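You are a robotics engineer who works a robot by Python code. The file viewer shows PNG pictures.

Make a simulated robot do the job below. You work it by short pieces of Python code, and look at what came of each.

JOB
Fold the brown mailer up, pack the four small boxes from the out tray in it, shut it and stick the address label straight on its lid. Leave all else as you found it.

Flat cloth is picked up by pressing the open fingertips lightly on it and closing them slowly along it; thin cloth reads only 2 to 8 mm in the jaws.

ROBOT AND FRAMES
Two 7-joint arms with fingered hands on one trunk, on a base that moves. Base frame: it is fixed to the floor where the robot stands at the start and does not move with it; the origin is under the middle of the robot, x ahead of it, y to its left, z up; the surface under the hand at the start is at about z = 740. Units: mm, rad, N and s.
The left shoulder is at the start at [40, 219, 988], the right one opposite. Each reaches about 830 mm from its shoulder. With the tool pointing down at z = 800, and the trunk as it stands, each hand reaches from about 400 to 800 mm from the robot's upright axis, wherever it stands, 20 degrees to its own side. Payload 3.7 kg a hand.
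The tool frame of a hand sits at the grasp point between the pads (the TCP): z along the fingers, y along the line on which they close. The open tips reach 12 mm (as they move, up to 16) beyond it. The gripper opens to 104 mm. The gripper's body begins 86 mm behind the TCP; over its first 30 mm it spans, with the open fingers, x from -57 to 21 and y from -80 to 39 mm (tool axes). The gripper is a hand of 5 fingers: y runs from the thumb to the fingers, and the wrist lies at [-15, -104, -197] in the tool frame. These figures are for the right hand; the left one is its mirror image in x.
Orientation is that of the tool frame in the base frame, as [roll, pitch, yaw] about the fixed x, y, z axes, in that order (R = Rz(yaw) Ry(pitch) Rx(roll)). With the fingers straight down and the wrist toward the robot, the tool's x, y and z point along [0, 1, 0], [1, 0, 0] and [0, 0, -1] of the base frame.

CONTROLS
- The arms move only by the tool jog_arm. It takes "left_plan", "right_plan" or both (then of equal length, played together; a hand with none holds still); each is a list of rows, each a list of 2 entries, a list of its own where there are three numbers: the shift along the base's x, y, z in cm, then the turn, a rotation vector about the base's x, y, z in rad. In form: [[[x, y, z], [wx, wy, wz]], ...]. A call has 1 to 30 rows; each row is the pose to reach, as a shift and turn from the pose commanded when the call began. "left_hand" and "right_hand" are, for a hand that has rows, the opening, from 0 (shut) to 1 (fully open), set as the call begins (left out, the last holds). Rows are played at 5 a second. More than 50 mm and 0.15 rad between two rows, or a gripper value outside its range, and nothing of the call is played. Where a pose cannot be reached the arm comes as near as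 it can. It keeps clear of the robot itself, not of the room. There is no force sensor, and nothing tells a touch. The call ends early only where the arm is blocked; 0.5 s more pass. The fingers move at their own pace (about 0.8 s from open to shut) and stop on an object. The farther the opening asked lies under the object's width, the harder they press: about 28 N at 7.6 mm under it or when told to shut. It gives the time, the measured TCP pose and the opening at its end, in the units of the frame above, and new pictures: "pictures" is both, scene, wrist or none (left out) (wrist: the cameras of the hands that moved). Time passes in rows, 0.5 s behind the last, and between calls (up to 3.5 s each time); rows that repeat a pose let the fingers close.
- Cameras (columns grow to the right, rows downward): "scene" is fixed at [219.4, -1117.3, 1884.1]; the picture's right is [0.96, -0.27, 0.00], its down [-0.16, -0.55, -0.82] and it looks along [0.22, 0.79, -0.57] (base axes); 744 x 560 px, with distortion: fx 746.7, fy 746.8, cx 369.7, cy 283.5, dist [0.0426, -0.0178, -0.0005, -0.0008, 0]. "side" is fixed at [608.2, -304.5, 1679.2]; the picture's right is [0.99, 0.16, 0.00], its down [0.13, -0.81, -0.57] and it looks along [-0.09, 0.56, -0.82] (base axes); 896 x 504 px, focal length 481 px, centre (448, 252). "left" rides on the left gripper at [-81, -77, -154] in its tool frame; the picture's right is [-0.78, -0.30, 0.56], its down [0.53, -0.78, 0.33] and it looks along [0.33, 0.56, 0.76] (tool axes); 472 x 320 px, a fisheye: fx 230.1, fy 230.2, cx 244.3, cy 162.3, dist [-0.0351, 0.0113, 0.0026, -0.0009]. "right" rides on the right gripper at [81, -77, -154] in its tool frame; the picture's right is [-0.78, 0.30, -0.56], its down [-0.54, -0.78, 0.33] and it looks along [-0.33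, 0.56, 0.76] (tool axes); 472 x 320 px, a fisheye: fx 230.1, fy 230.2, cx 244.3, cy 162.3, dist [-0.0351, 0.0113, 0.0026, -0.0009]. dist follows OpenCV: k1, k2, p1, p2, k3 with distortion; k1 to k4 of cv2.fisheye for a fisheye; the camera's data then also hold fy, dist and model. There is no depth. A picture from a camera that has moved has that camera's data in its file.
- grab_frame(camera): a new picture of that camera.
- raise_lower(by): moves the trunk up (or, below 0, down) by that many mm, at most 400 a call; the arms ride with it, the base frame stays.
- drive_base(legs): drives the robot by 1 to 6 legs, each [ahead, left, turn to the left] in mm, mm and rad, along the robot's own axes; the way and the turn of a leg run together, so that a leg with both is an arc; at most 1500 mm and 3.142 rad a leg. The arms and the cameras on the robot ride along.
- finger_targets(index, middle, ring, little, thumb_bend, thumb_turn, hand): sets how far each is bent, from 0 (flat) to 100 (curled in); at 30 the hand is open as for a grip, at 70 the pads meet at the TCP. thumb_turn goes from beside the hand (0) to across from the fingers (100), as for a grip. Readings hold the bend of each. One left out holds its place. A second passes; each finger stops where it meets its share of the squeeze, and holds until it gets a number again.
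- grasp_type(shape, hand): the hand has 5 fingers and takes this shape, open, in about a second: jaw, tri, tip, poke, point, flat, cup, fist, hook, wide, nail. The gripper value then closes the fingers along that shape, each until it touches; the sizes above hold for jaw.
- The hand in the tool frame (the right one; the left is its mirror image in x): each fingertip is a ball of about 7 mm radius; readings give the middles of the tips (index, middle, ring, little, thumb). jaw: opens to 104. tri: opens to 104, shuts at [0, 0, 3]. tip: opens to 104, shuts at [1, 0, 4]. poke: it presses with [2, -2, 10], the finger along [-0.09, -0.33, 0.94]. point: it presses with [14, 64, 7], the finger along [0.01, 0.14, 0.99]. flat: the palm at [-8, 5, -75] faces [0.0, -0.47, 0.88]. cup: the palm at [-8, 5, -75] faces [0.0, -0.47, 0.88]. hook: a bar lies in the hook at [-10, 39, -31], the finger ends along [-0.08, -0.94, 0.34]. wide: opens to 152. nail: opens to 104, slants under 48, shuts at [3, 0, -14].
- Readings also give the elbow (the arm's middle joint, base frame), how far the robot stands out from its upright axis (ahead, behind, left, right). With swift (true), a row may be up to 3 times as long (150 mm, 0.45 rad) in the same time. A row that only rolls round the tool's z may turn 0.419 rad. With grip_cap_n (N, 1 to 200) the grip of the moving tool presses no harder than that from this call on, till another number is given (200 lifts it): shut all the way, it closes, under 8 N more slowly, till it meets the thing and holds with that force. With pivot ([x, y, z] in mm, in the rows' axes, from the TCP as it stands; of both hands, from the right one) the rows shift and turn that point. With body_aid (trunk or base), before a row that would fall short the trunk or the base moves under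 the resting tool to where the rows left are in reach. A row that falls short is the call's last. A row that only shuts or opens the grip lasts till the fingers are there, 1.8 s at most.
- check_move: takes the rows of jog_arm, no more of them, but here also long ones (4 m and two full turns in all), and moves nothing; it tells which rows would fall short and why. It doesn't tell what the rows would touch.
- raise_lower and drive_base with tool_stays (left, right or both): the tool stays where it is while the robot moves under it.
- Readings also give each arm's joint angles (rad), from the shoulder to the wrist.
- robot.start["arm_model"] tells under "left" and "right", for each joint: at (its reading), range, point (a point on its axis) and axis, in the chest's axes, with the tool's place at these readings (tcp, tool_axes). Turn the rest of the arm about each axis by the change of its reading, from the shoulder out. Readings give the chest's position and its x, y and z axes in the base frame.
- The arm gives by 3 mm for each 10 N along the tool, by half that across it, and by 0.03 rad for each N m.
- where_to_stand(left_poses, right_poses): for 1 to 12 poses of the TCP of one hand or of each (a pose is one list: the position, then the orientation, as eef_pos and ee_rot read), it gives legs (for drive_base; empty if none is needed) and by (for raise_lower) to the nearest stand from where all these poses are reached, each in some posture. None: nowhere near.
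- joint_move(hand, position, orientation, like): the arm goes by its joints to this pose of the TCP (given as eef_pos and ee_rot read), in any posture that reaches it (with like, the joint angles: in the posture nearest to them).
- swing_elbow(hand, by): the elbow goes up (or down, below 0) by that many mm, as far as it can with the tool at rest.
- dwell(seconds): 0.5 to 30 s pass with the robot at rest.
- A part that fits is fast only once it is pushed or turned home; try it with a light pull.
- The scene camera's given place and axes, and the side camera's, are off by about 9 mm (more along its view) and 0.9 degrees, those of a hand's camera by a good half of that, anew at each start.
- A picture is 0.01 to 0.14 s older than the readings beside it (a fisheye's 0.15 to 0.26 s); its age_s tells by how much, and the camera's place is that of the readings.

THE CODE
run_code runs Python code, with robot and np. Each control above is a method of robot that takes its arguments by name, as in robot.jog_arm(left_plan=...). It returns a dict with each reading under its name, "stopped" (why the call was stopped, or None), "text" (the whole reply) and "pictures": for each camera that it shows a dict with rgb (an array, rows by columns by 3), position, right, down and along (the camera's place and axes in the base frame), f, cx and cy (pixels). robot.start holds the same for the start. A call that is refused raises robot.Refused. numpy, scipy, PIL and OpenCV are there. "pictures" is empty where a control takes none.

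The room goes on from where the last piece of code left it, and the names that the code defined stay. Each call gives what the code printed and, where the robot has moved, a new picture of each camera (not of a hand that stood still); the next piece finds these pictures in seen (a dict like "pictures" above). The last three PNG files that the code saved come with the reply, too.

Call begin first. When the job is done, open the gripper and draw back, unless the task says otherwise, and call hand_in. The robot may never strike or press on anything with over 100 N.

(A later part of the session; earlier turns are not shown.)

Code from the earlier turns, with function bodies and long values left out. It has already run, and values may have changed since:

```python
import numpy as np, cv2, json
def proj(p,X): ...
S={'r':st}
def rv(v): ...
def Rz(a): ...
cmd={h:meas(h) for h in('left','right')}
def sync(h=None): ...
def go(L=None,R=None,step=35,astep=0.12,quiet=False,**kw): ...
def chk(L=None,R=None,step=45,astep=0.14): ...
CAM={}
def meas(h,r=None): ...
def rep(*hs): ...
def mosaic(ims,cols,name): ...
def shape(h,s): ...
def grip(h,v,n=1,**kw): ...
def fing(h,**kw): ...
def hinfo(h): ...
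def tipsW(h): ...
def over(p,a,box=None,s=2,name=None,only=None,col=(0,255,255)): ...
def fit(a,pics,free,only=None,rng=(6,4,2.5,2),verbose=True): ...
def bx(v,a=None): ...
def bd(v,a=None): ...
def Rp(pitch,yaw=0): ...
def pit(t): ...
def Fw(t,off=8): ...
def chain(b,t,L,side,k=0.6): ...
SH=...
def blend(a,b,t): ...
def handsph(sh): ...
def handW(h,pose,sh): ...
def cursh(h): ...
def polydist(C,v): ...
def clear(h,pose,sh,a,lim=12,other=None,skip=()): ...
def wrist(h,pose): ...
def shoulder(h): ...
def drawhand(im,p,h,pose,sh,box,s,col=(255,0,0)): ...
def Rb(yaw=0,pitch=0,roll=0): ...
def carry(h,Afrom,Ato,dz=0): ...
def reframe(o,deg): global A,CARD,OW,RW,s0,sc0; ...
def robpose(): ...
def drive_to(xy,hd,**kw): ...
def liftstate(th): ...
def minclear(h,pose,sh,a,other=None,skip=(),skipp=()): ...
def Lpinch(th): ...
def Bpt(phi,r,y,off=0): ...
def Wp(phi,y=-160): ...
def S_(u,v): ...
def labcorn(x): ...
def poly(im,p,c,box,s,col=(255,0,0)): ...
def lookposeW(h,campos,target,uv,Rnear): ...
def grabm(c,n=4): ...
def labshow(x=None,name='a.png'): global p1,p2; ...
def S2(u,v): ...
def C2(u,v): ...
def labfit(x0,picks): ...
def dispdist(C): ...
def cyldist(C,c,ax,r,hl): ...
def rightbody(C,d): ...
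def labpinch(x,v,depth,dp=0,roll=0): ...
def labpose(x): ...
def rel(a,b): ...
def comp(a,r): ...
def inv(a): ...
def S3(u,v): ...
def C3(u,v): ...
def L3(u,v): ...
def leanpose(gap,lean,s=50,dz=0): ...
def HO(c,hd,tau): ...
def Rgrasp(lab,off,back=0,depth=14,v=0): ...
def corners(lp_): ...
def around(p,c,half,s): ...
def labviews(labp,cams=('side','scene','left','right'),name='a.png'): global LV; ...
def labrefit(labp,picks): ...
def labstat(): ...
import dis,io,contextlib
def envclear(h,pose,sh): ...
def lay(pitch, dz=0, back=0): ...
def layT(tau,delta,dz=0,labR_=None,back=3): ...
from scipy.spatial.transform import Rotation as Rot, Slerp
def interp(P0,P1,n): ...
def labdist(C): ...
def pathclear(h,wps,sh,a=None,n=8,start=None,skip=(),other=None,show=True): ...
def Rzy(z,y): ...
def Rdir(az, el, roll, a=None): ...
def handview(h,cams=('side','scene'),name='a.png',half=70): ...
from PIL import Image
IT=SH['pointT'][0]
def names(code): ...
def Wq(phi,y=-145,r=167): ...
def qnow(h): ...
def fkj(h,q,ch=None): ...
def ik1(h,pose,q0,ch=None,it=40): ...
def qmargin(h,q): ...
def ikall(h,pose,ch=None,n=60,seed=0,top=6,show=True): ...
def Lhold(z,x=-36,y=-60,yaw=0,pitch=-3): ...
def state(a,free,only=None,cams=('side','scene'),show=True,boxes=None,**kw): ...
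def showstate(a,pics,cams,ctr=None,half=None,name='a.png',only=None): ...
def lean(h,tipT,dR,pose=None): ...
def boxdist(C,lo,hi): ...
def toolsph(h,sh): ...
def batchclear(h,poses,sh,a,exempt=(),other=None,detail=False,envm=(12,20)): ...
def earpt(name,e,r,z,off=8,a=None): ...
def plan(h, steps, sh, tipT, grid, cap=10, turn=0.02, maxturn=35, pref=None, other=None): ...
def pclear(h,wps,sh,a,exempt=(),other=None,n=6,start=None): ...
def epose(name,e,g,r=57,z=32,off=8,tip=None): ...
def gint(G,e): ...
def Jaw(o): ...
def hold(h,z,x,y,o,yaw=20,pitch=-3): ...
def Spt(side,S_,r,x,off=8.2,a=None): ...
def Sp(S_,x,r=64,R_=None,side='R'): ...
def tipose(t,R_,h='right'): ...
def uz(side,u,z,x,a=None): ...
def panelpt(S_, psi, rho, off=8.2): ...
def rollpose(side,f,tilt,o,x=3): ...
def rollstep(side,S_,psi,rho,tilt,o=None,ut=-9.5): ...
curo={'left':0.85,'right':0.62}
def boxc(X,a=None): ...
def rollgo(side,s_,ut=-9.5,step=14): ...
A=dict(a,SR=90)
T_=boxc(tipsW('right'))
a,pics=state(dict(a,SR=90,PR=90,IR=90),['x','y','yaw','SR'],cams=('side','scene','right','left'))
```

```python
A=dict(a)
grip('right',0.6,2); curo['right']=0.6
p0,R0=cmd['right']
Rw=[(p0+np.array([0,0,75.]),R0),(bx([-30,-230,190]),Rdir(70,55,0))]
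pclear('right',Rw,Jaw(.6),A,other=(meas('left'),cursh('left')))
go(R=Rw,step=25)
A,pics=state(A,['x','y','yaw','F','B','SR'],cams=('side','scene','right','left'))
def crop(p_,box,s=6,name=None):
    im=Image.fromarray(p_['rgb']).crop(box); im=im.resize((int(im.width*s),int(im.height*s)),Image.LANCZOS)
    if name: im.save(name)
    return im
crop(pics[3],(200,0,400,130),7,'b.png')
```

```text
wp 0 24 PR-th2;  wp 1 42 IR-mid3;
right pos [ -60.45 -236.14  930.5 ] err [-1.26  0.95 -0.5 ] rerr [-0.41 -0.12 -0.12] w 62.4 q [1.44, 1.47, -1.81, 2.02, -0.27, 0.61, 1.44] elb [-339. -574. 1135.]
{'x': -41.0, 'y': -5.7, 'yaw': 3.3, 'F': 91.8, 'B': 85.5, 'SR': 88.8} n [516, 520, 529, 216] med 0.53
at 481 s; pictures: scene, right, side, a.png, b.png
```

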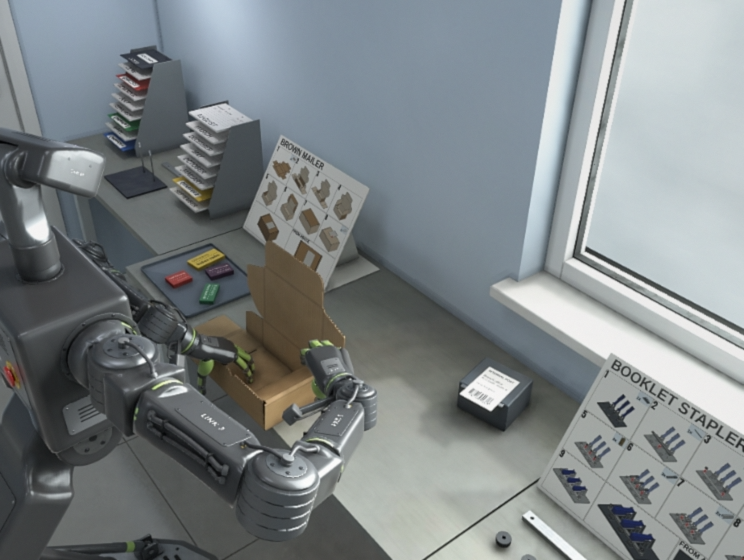

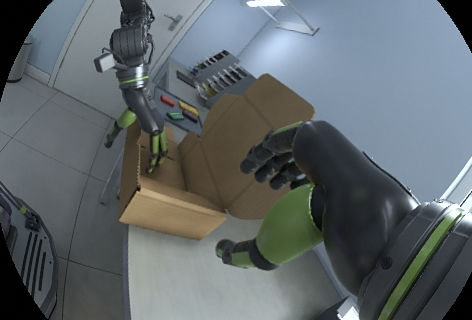

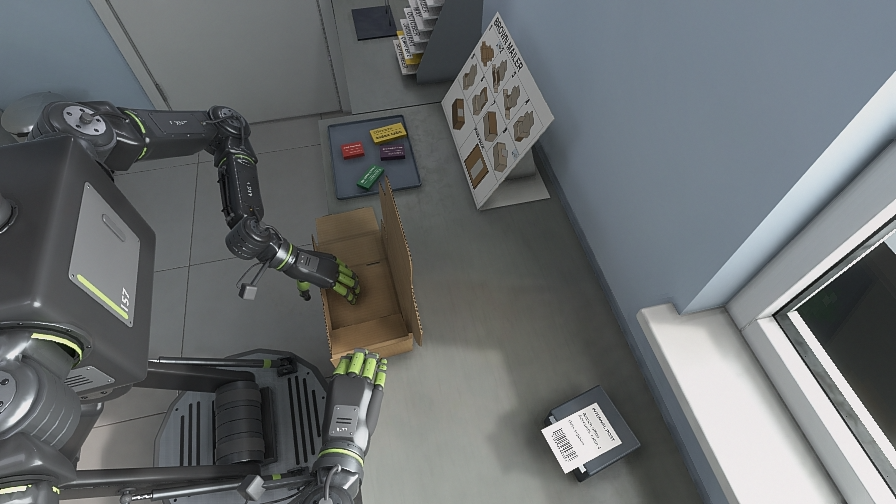

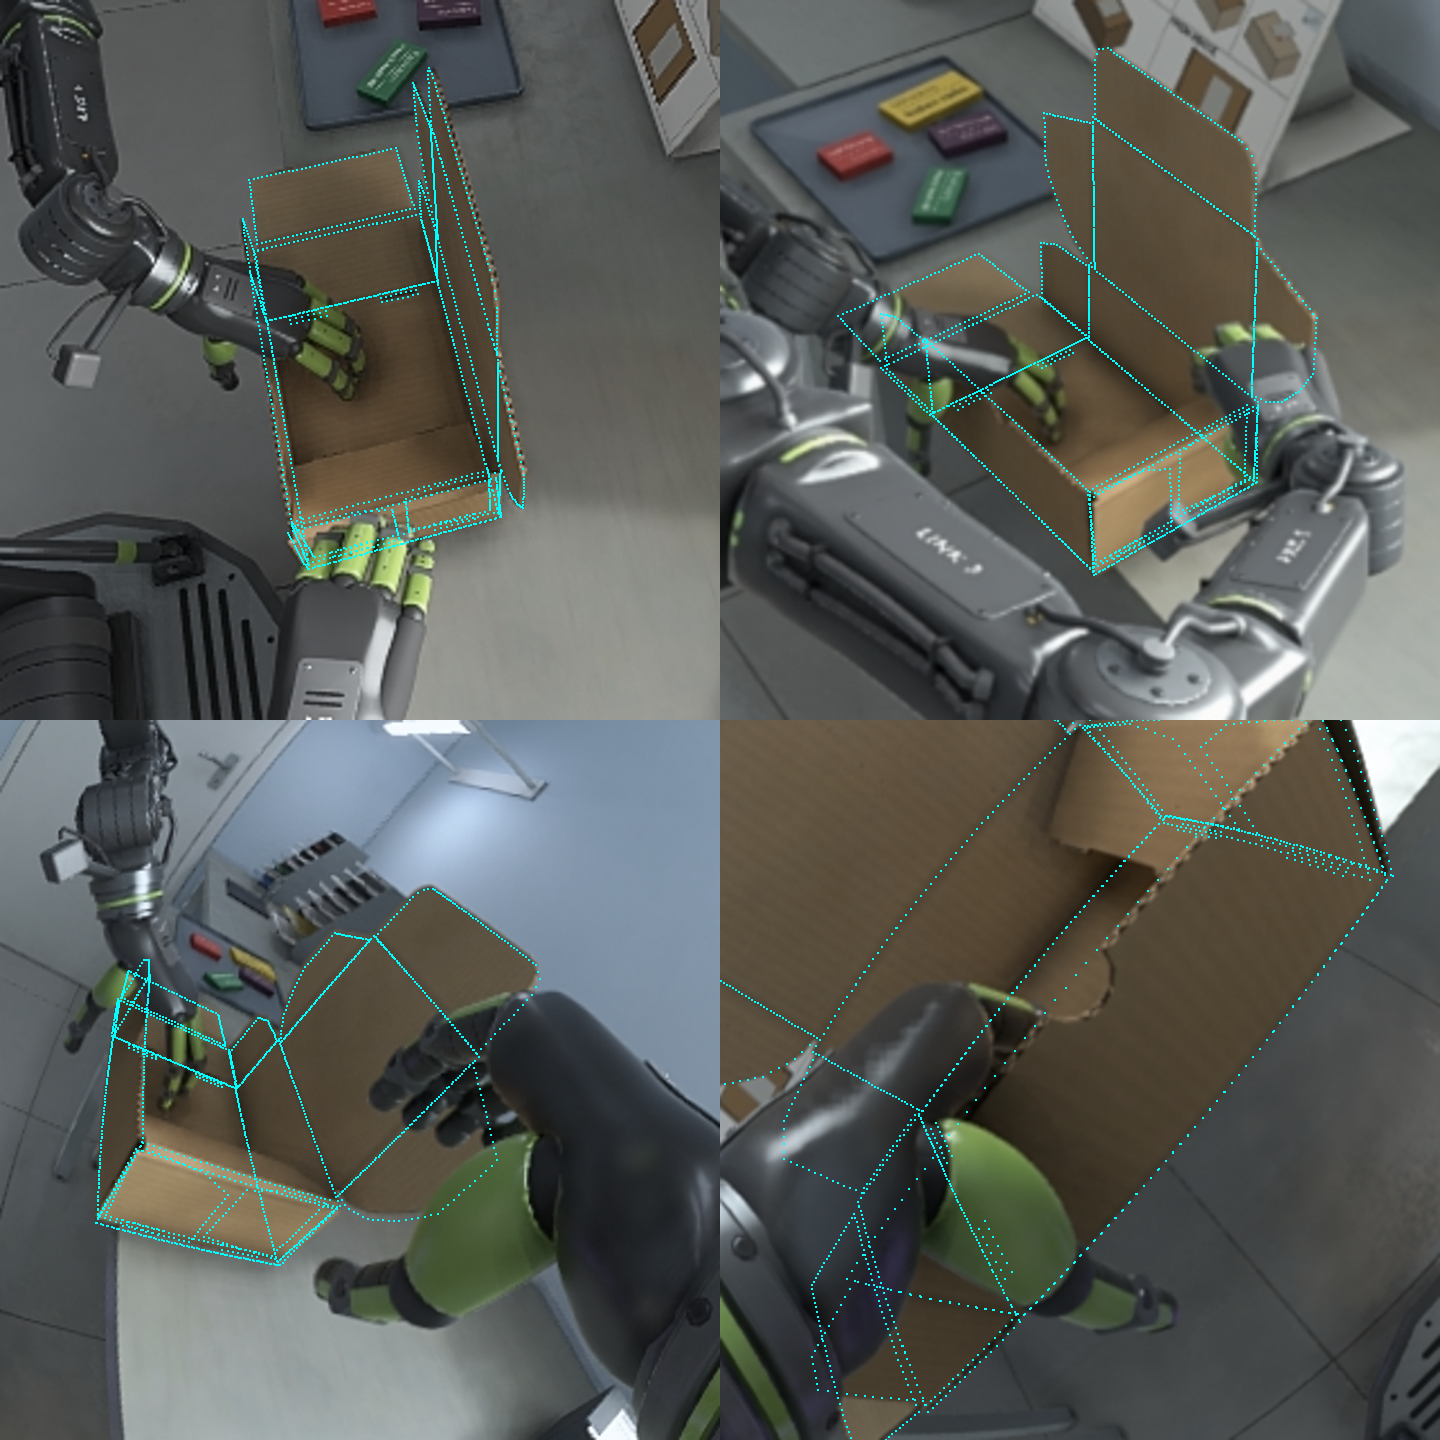

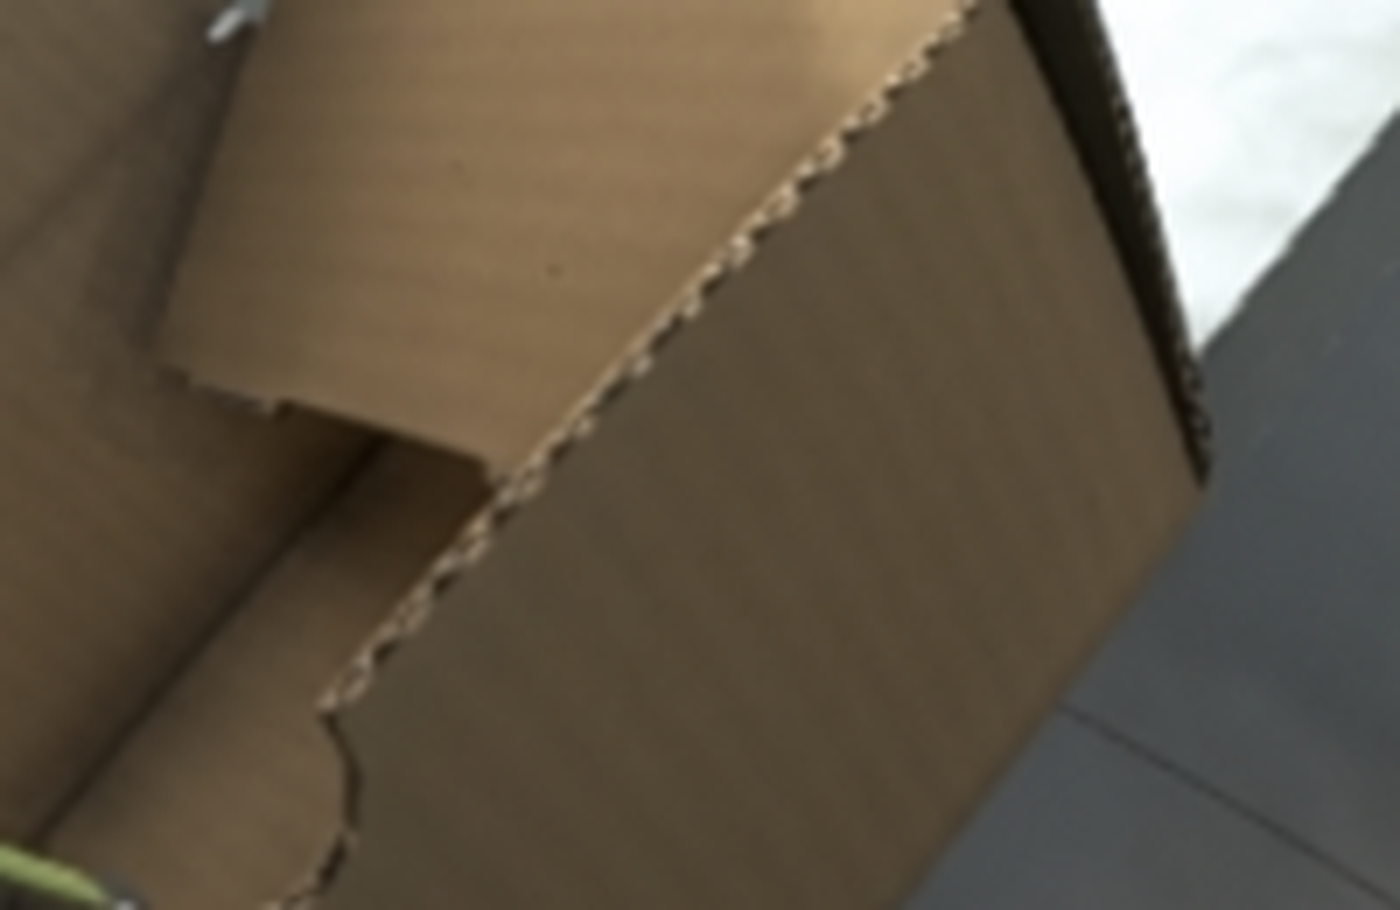

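```python
a=fit(dict(A,SR=86,PR=60,IR=60),pics,['F','SR','PR','IR'])
A=dict(a)
print(CAM['right'])
def campose(h,cpos,target,rolls=range(0,360,15),off=(0,0),sh=None,a=None,other=None,top=5):
    cp,cR=CAM[h]   # camera place and axes (columns right, down, along) in the tool frame
    v=np.array(target,float)-cpos; v/=np.linalg.norm(v)
    d=np.array([off[0],off[1],1.]); d/=np.linalg.norm(d); dT=cR@d
    R0_=Rot.align_vectors([v],[dT])[0].as_matrix()
    ps_=[]
    for r_ in rolls:
        R_=rv(np.radians(r_)*v)@R0_; ps_.append((np.array(cpos)-R_@cp,R_))
    b,w=batchclear(h,ps_,cursh(h) if sh is None else sh,A if a is None else a,(),other,True)
    out=[]
    for p_,bb,ww in zip(ps_,b,w):
        if bb<12: continue
        sol=ikall(h,p_,n=12,show=False)
        if sol: out.append((np.degrees(Rot.from_matrix(p_[1]@cmd[h][1].T).magnitude()),sol[0][0],bb,ww,p_))
    out.sort(key=lambda t:t[0])
    for o_ in out[:top]: print('turn %.0f margin %.2f clear %.0f %s'%o_[:4],o_[4][0].round())
    return [o_[4] for o_ in out]
oth=(meas('left'),cursh('left'))
for off in ((0,0),(-0.6,-0.2),(-0.9,0.1)):
    print(off); cands=campose('right',bx([-165,-108,112]),bx([-74,-110,75]),off=off,other=oth)
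```

```text
{'F': 91.7, 'SR': 88.6, 'PR': -22.2, 'IR': 139.7} n [580, 525, 507, 221] med 0.5
(array([  81.34,  -76.46, -153.5 ]), array([[-0.78, -0.54, -0.33],
       [ 0.3 , -0.78,  0.56],
       [-0.56,  0.33,  0.76]]))
(0, 0)
(-0.6, -0.2)
turn 75 margin 0.87 clear 22 torso-wrist [ -30. -208.  860.]
turn 76 margin 0.84 clear 16 torso-wrist [ -39. -223.  835.]
turn 77 margin 0.84 clear 28 torso-wrist [ -23. -187.  879.]
turn 81 margin 0.74 clear 33 torso-wrist [ -18. -161.  893.]
turn 87 margin 0.83 clear 36 torso-wrist [ -16. -133.  901.]
(-0.9, 0.1)
turn 75 margin 1.09 clear 22 torso-wrist [ -23. -165.  909.]
turn 76 margin 0.98 clear 28 torso-wrist [ -21. -133.  917.]
turn 76 margin 0.85 clear 16 torso-wrist [ -28. -195.  894.]
turn 79 margin 1.04 clear 33 torso-wrist [ -22. -100.  917.]
turn 85 margin 1.03 clear 37 torso-wrist [-27. -68. 909.]
at 481 s; pictures: none, as the robot has not moved
```

```python
A=dict(A,SR=87,PR=60,IR=60,F=91)
V=cands[1]
mid=(0.5*(cmd['right'][0]+V[0])+np.array([0,0,25.]),interp(cmd['right'],V,2)[0][1])
pclear('right',[mid,V],cursh('right'),A,other=oth)
chk(R=[mid,V])
go(R=[mid,V])
pr=grabm('right',6)
u=proj(pr,np.array([bx([-74,-108,72])]))[0]; b=(int(u[0]-75),int(u[1]-75),int(u[0]+75),int(u[1]+75))
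mosaic([crop(pr,b,4.8),over(pr,A,box=b,s=4.8)],2,'a.png')
```

```text
wp 0 73 torso-cam;  wp 1 28 torso-wrist;
every row is in reach
right fingertips at the last pose, as now bent (base frame): [[418.0, 76.0, 928.0], [423.0, 70.0, 943.0], [425.0, 62.0, 957.0], [417.0, 56.0, 974.0], [420.0, 4.0, 900.0]]
right pos [ -19.6  -132.07  919.1 ] err [1.49 1.2  2.09] rerr [ 0.13 -0.15 -0.  ] w 62.4 q [1.2, 0.72, -2.14, 2.33, -0.87, -1.58, 0.86] elb [-164. -445. 1041.]
at 485 s; pictures: scene, right, side, a.png
```

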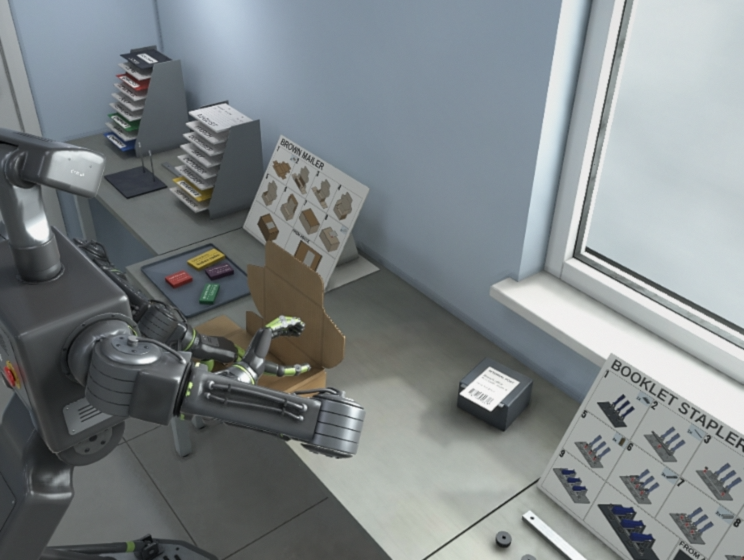

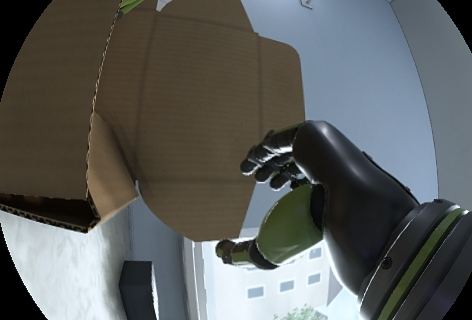

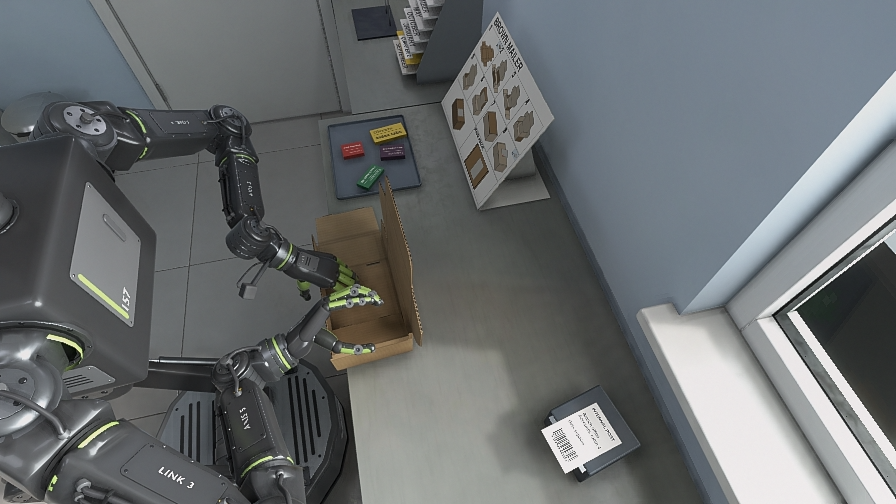

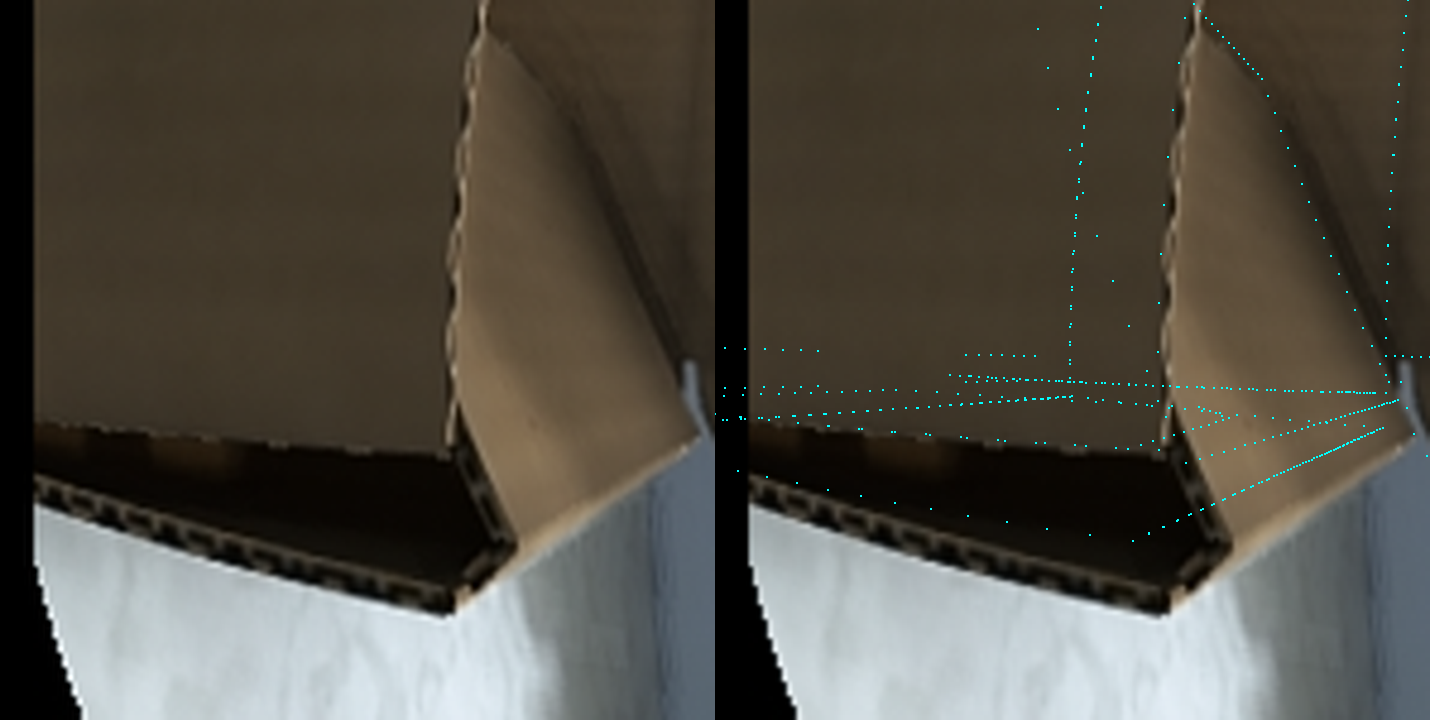

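```python
import cv2
from PIL import ImageDraw
def rectify(p_,o,ex,ey,xr,yr,s=10,grid=10,gamma=1.0,name=None):
    xs=np.arange(xr[0],xr[1],1/s); ys=np.arange(yr[1],yr[0],-1/s)
    X=o+xs[None,:,None]*np.array(ex)+ys[:,None,None]*np.array(ey)
    uv=proj(p_,X.reshape(-1,3)).reshape(len(ys),len(xs),2).astype(np.float32)
    im=cv2.remap(np.ascontiguousarray(p_['rgb']),uv[...,0],uv[...,1],cv2.INTER_CUBIC)
    im=Image.fromarray((255*(im/255.)**gamma).astype(np.uint8)); d=ImageDraw.Draw(im)
    if grid:
        for x in np.arange(np.ceil(xr[0]/grid)*grid,xr[1],grid):
            for y in np.arange(np.ceil(yr[0]/grid)*grid,yr[1],grid):
                u,v=(x-xr[0])*s,(yr[1]-y)*s; d.line([u-3,v,u+3,v],fill=(0,255,255)); d.line([u,v-3,u,v+3],fill=(0,255,255))
            d.text(((x-xr[0])*s+2,2),'%d'%x,fill=(255,255,0))
        for y in np.arange(np.ceil(yr[0]/grid)*grid,yr[1],grid): d.text((2,(yr[1]-y)*s+2),'%d'%y,fill=(255,255,0))
    if name: im.save(name)
    return im
print(bx([0,0,0]))
rectify(pr,bx([-74.5,-118.3,0]),bd([0,1,0]),[0,0,1],(-25,45),(35,100),s=16,gamma=0.55,name='a.png')
```

```text
[-41.04  -5.73 741.  ]
at 485 s; pictures: a.png
```

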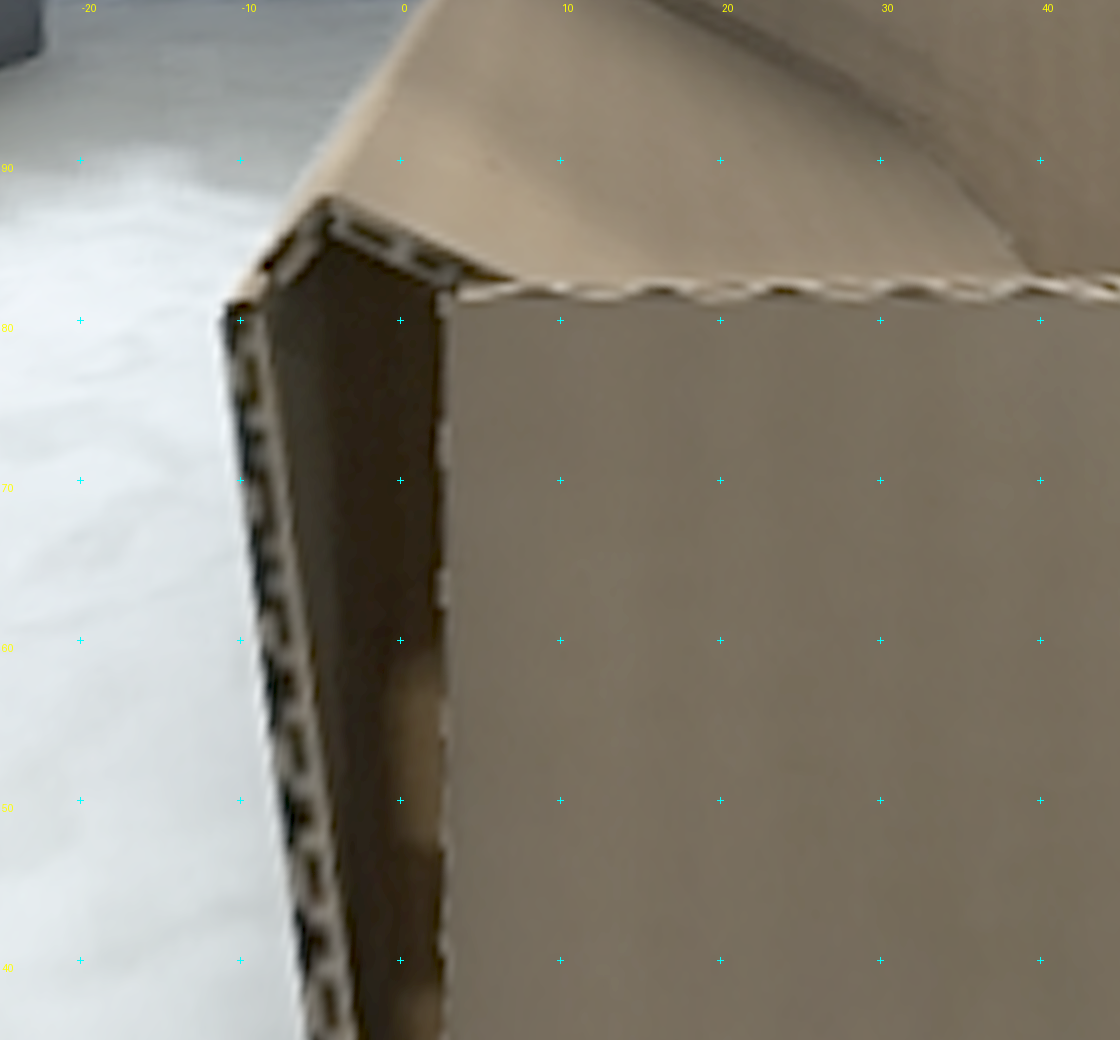

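```python
A=dict(A,SR=83.2,PR=48,IR=74)
Pr=rollpose('R',np.array([52,125.]),20,.62,x=12)
mid2=(bx([-40,-190,190]),interp(cmd['right'],Pr,2)[0][1])
pclear('right',[mid2,Pr],Jaw(.62),A,other=oth)
chk(R=[mid2,Pr])
go(R=[mid2,Pr],quiet=True)
go(L=[hold('left',760,-15,40,.85),hold('left',880,-15,50,.85)],step=20,quiet=True)
shape('left','point'); fing('left',thumb_turn=10,thumb_bend=100)
hinfo('left')
Rpin=(rollpose('R',panelpt(90,180,48),0,0.1,x=12),Jaw(0.1))
for off in ((0.6,-0.2),(0.9,0.1),(0.3,-0.4),(0.6,0.4)):
    print(off); cands=campose('left',bx([-45,-5,105]),bx([-41,-110,10]),off=off,other=Rpin,sh=SH['pointS'],a=dict(A,SR=90,PR=90,IR=90),top=3)
```

```text
wp 0 28 torso-wrist;  wp 1 15 PR-th3;
right hand would fall short: row 1 (row 1: joint 4 at its end (1 is at the shoulder); short by 49.0 mm and 0.436 rad; another posture of the arm reaches the last pose; with body_aid the robot looks for a place from which the rows are in reach)
right fingertips at the last pose, as now bent (base frame): [[375.0, 87.0, 866.0], [390.0, 95.0, 866.0], [405.0, 100.0, 869.0], [419.0, 104.0, 882.0], [411.0, 23.0, 841.0]]
left fingers w 30.3 bend [29.0, 100.0, 99.0, 99.0, 100.0, 81.0] tips [[-14.0, 62.5, 0.2], [9.4, -7.0, -57.2], [25.3, -10.1, -61.3], [36.5, -10.4, -64.7], [-23.8, 35.7, -34.4]]
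(0.6, -0.2)
turn 113 margin 0.73 clear 21 F-flange [-187. -119.  724.]
turn 128 margin 0.84 clear 22 F-cam [-188. -139.  746.]
turn 142 margin 0.84 clear 22 F-cam [-181. -158.  768.]
(0.9, 0.1)
turn 105 margin 0.60 clear 19 base-palm [-179.  -74.  692.]
turn 119 margin 0.80 clear 23 F-cam [-195.  -95.  713.]
turn 133 margin 0.80 clear 23 F-cam [-202. -117.  737.]
(0.3, -0.4)
turn 122 margin 0.91 clear 15 base-th3 [-180. -155.  761.]
turn 136 margin 0.80 clear 14 SR-th3 [-168. -172.  781.]
turn 150 margin 0.69 clear 13 SR-th2 [-149. -186.  799.]
(0.6, 0.4)
turn 135 margin 0.70 clear 21 base-th1 [-162. -110.  702.]
turn 149 margin 0.67 clear 23 F-cam [-170. -127.  719.]
turn 162 margin 0.64 clear 23 F-cam [-171. -144.  738.]
at 491 s; pictures: scene, right, left, side
```

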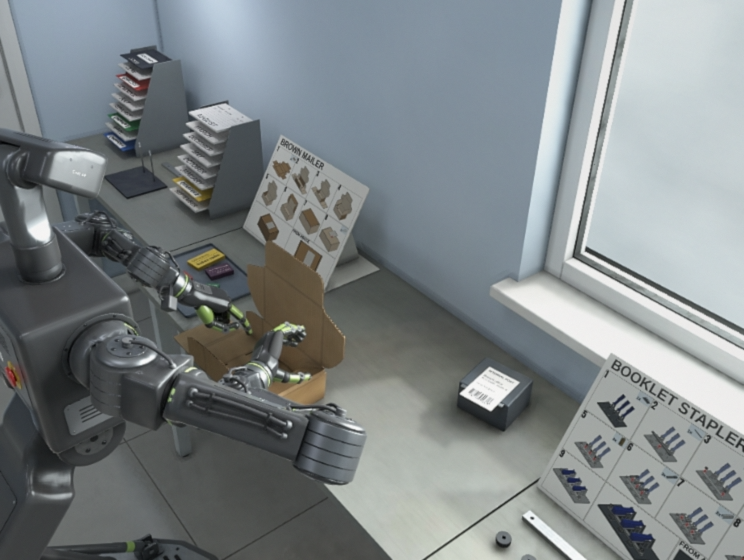

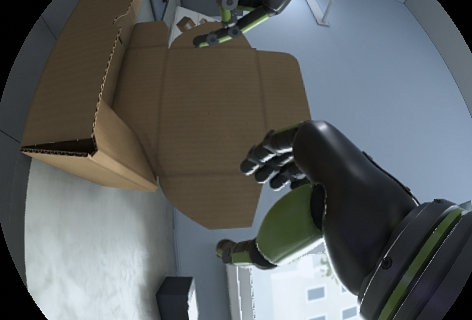

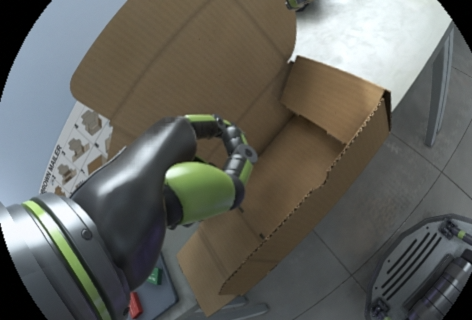

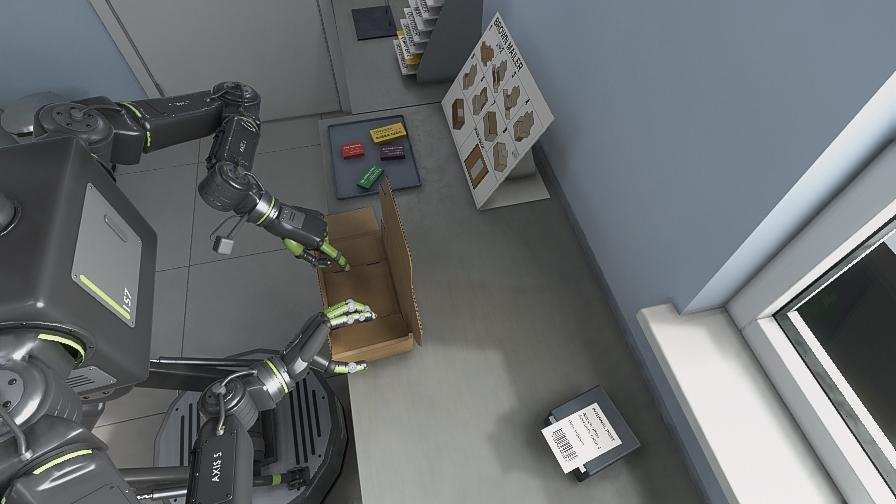

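```python
def reach(L=None,R=None):
    s_=io.StringIO()
    with contextlib.redirect_stdout(s_): chk(L=L,R=R)
    t=s_.getvalue()
    ok='would fall short' not in t and 'in reach' in t
    if not ok: print(t.split('\n')[0][:260])
    return ok
def sgo(h,wps,a=None,sh=None,exempt=(),minc=5,step=30,astep=0.12,quiet=True,useother=True,**kw):
    o_='left' if h=='right' else 'right'
    oth_=(meas(o_),cursh(o_)) if useother else None
    P0_=cmd[h]; worst=(999,'')
    for k,w in enumerate(wps):
        if not isinstance(w,tuple): w=(np.array(w,float),P0_[1])
        n=max(3,int(np.linalg.norm(w[0]-P0_[0])/12),int(Rot.from_matrix(w[1]@P0_[1].T).magnitude()/0.08))
        b,who=batchclear(h,interp(P0_,w,n),cursh(h) if sh is None else sh,A if a is None else a,exempt,oth_,True)
        if b.min()<worst[0]: worst=(b.min(),'wp%d %s'%(k,who[b.argmin()]))
        P0_=w
    key='L' if h=='left' else 'R'
    if worst[0]<minc: raise RuntimeError('clearance %.0f %s'%worst)
    if not reach(**{key:wps}): raise RuntimeError('reach')
    go(**{key:wps},step=step,astep=astep,quiet=quiet,**kw)
    e=np.linalg.norm(meas(h)[0]-cmd[h][0])
    print(h,'moved; least clearance %.0f %s; err %.1f'%(worst[0],worst[1],e))
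sync('right'); rep()
Rw=[(bx([30,-170,200]),cmd['right'][1]),(bx([-10,-200,185]),Rdir(60,55,0)),Pr]
print([np.linalg.norm(wrist('right',w_)-shoulder('right')).round() for w_ in Rw])
ITL=IT*[-1,1,1]
Ac=dict(A,SR=90,PR=80,IR=100)
Rpin=(rollpose('R',panelpt(90,180,46),0,0.1,x=15),Jaw(0.1))
print(clear('right',*Rpin,Ac,lim=25))
for g in ((-90,70,0),(-70,70,0),(-50,70,0),(-70,80,0),(-40,80,0),(-70,60,0),(-20,80,0)):
    R_=Rdir(*g); P_=(bx([-52,-112,88.5])-R_@ITL,R_)
    sol=ikall('left',P_,n=15,show=False)
    print(g,batchclear('left',[P_],SH['pointS'],Ac,{('PR','idx3'),('SR','idx3'),('IR','idx3'),('FER','idx3')},Rpin,True),sol[0][0].round(2) if sol else None)
```

```text
left pos [-111.92   47.24  880.5 ] err [-0.67 -0.26 -0.81] rerr [-0.08  0.13 -0.26] w 30.3 q [0.98, 0.74, -1.32, 2.5, 0.51, -1.59, 1.22] elb [-228.  385. 1011.]
right pos [ -41.54 -160.07  921.9 ] err [0. 0. 0.] rerr [0. 0. 0.] w 62.4 q [1.38, 1.06, -2.16, 2.51, -0.68, -1.1, 0.94] elb [-224. -523. 1102.]
[np.float64(249.0), np.float64(335.0), np.float64(418.0)]
['base-mid3 25', 'lid-palm 22', 'FER-idx3 4', 'BER-mid3 2', 'WR-palm 24', 'SR-th3 1', 'PR-th2 8', 'IR-mid3 0']
(-90, 70, 0) (array([-3.18]), array(['other-ring1'], dtype=object)) 0.94
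(-70, 70, 0) (array([14.28]), array(['PR-idx2'], dtype=object)) 1.01
(-50, 70, 0) (array([14.1]), array(['PR-idx2'], dtype=object)) 1.04
(-70, 80, 0) (array([9.93]), array(['other-ring1'], dtype=object)) 0.77
(-40, 80, 0) (array([14.65]), array(['PR-idx2'], dtype=object)) 0.68
(-70, 60, 0) (array([11.43]), array(['F-th1'], dtype=object)) 1.14
(-20, 80, 0) (array([3.64]), array(['torso-wrist'], dtype=object)) 0.43
at 491 s; pictures: none, as the robot has not moved
```

```python
Pr=rollpose('R',np.array([54,118.]),20,.62,x=15)
Rm_=interp(cmd['right'],(np.zeros(3),Rdir(60,55,0)),2)[0][1]
Rw=[(bx([30,-205,205]),Rm_),(bx([10,-190,175]),Rdir(65,58,0)),Pr]
print([np.linalg.norm(wrist('right',w_)-shoulder('right')).round() for w_ in Rw])
sgo('right',Rw,minc=8)
fing('left',thumb_turn=10,thumb_bend=100)
hinfo('left')
a,pics=state(A,['x','y','yaw'],cams=('side','scene','right','left'))
```

```text
[np.float64(293.0), np.float64(365.0), np.float64(423.0)]
Traceback (most recent call last):
  File "code137", line 5, in <module>
    sgo('right',Rw,minc=8)
    ~~~^^^^^^^^^^^^^^^^^^^
  File "code136", line 19, in sgo
    if worst[0]<minc: raise RuntimeError('clearance %.0f %s'%worst)
                      ^^^^^^^^^^^^^^^^^^^^^^^^^^^^^^^^^^^^^^^^^^^^^
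RuntimeError: clearance 7 wp2 PR-th3
at 491 s; pictures: none, as the robot has not moved
```

```python
Rw=[Rw[0],Rw[1],(Pr[0]+bd([0,-12,25]),Pr[1]),Pr]
sgo('right',Rw,minc=6)
fing('left',thumb_turn=10,thumb_bend=100)
hinfo('left')
a,pics=state(A,['x','y','yaw'],cams=('side','scene','right','left'))
```

```text
right moved; least clearance 7 wp3 PR-th3; err 3.1
left fingers w 30.3 bend [29.0, 100.0, 99.0, 99.0, 100.0, 81.0] tips [[-14.0, 62.5, 0.2], [9.4, -7.0, -57.2], [25.3, -10.1, -61.3], [36.5, -10.4, -64.7], [-23.8, 35.7, -34.4]]
{'x': -41.7, 'y': -5.0, 'yaw': 3.2} n [517, 343, 507, 428] med 0.5
at 496 s; pictures: scene, right, side, a.png
```

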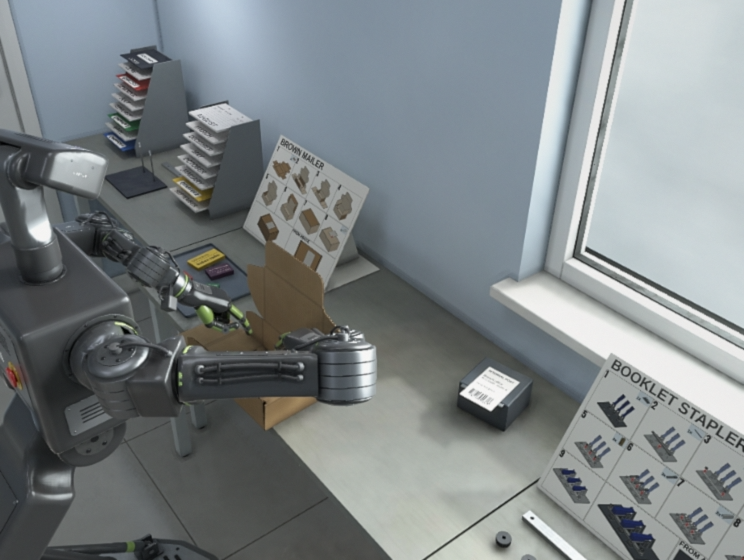

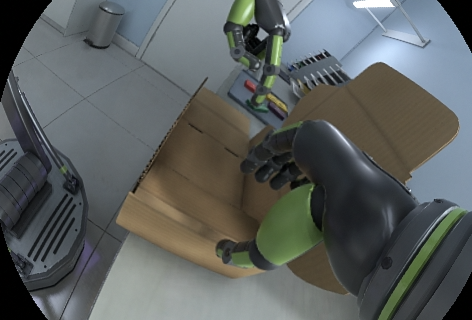

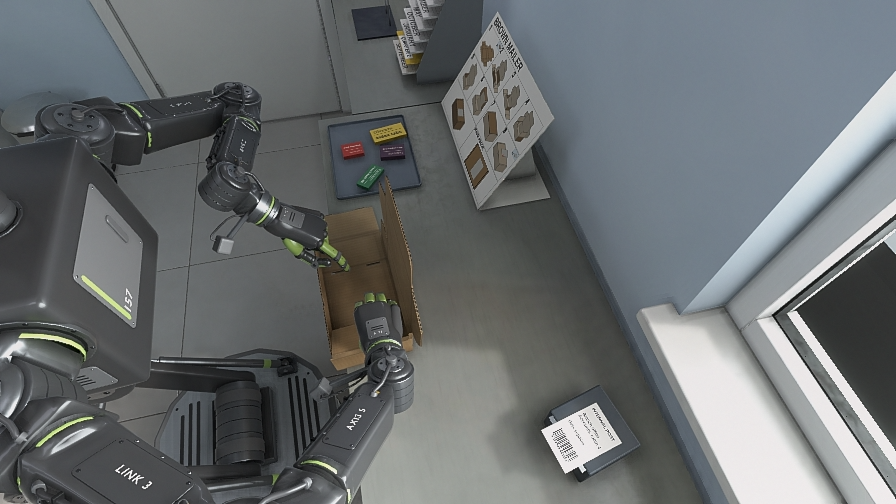

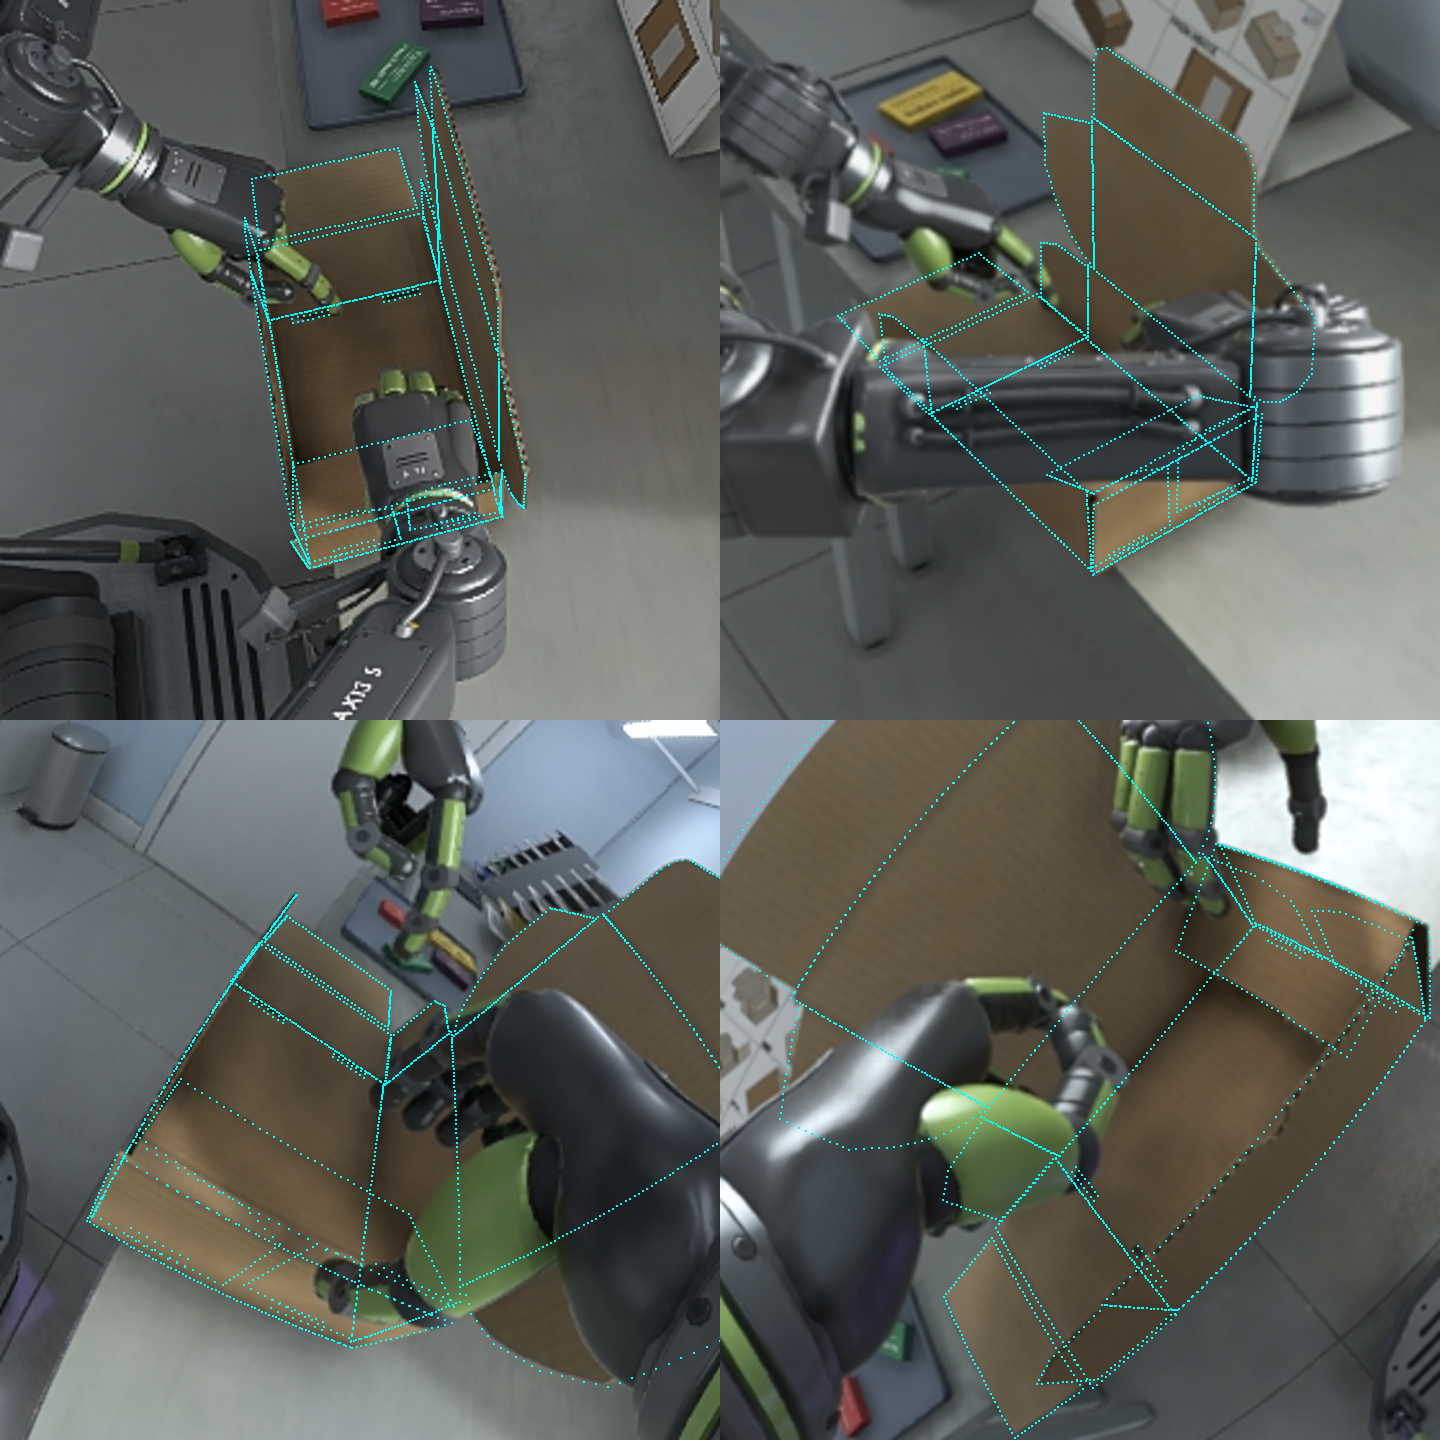

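```python
A=dict(a)
fing('left',thumb_bend=30); fing('left',thumb_turn=10); fing('left',thumb_bend=100)
hinfo('left')
def rollgo(side,s_,ut=-9.5,step=14,x=3,**kw0):
    h='right' if side=='R' else 'left'
    P_,o,f=rollstep(side,*s_,ut=ut)
    kw=dict(kw0)
    if abs(o-curo[h])>=0.032: kw[('rg' if side=='R' else 'lg')]=o; curo[h]=o
    P_=rollpose(side,f,s_[3],curo[h],x=x)
    go(**{('R' if side=='R' else 'L'):[P_]},step=step,astep=0.14,quiet=True,**kw)
    T_=boxc(tipsW(h)); T_[:,1]=118.3-abs(T_[:,1])
    print(s_[:4],'o %.2f'%curo[h],'plan f',f.round(1),'mid',T_[1,1:].round(1),'thumb',T_[4,1:].round(1),'err',((meas(h)[0]-cmd[h][0])@Rz(A['yaw'])).round(1),'w',S['r'][h+'_grip_width'])
sync('right'); curo['right']=0.6
go(R=[rollpose('R',np.array([49,112.]),20,.6,x=15),rollpose('R',np.array([50,76.]),18,.6,x=15)],step=12,quiet=True)
for s_,ut in [((90,125,46,13,None),-13),((90,138,46,6,None),-11),((90,150,46,2,None),-10),((90,162,46,0,None),-9)]: rollgo('R',s_,ut=ut,x=15,grip_cap_n=14)
a,pics=state(dict(A,SR=90,PR=75,IR=90),['x','y','yaw','SR'],cams=('side','scene','right','left'))
```

```text
left fingers w 47.7 bend [29.0, 100.0, 99.0, 99.0, 100.0, 38.0] tips [[-14.0, 62.5, 0.2], [9.4, -7.0, -57.2], [25.3, -10.1, -61.3], [35.9, -8.8, -64.0], [-50.1, 39.1, -46.2]]
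(90, 125, 46, 13) o 0.47 plan f [49.  62.9] mid [52.4 62.9] thumb [-12.4  49.7] err [-1.4  1.2  0.1] w 52.2
(90, 138, 46, 6) o 0.39 plan f [43.9 53.1] mid [43.8 52.5] thumb [-7.4 49.4] err [-1.1 -0.4 -0.6] w 40.0
(90, 150, 46, 2) o 0.31 plan f [37.3 45.3] mid [33.8 45.3] thumb [-3.7 44.7] err [ 0.  -0.6 -0.9] w 28.1
(90, 162, 46, 0) o 0.23 plan f [29.4 39.1] mid [28.2 41.2] thumb [-0.6 42.3] err [-0.1  0.3  1. ] w 20.6
{'x': -41.4, 'y': 2.3, 'yaw': 2.8, 'SR': 88.1} n [457, 330, 348, 361] med 0.52
at 504 s; pictures: scene, right, side, a.png
```

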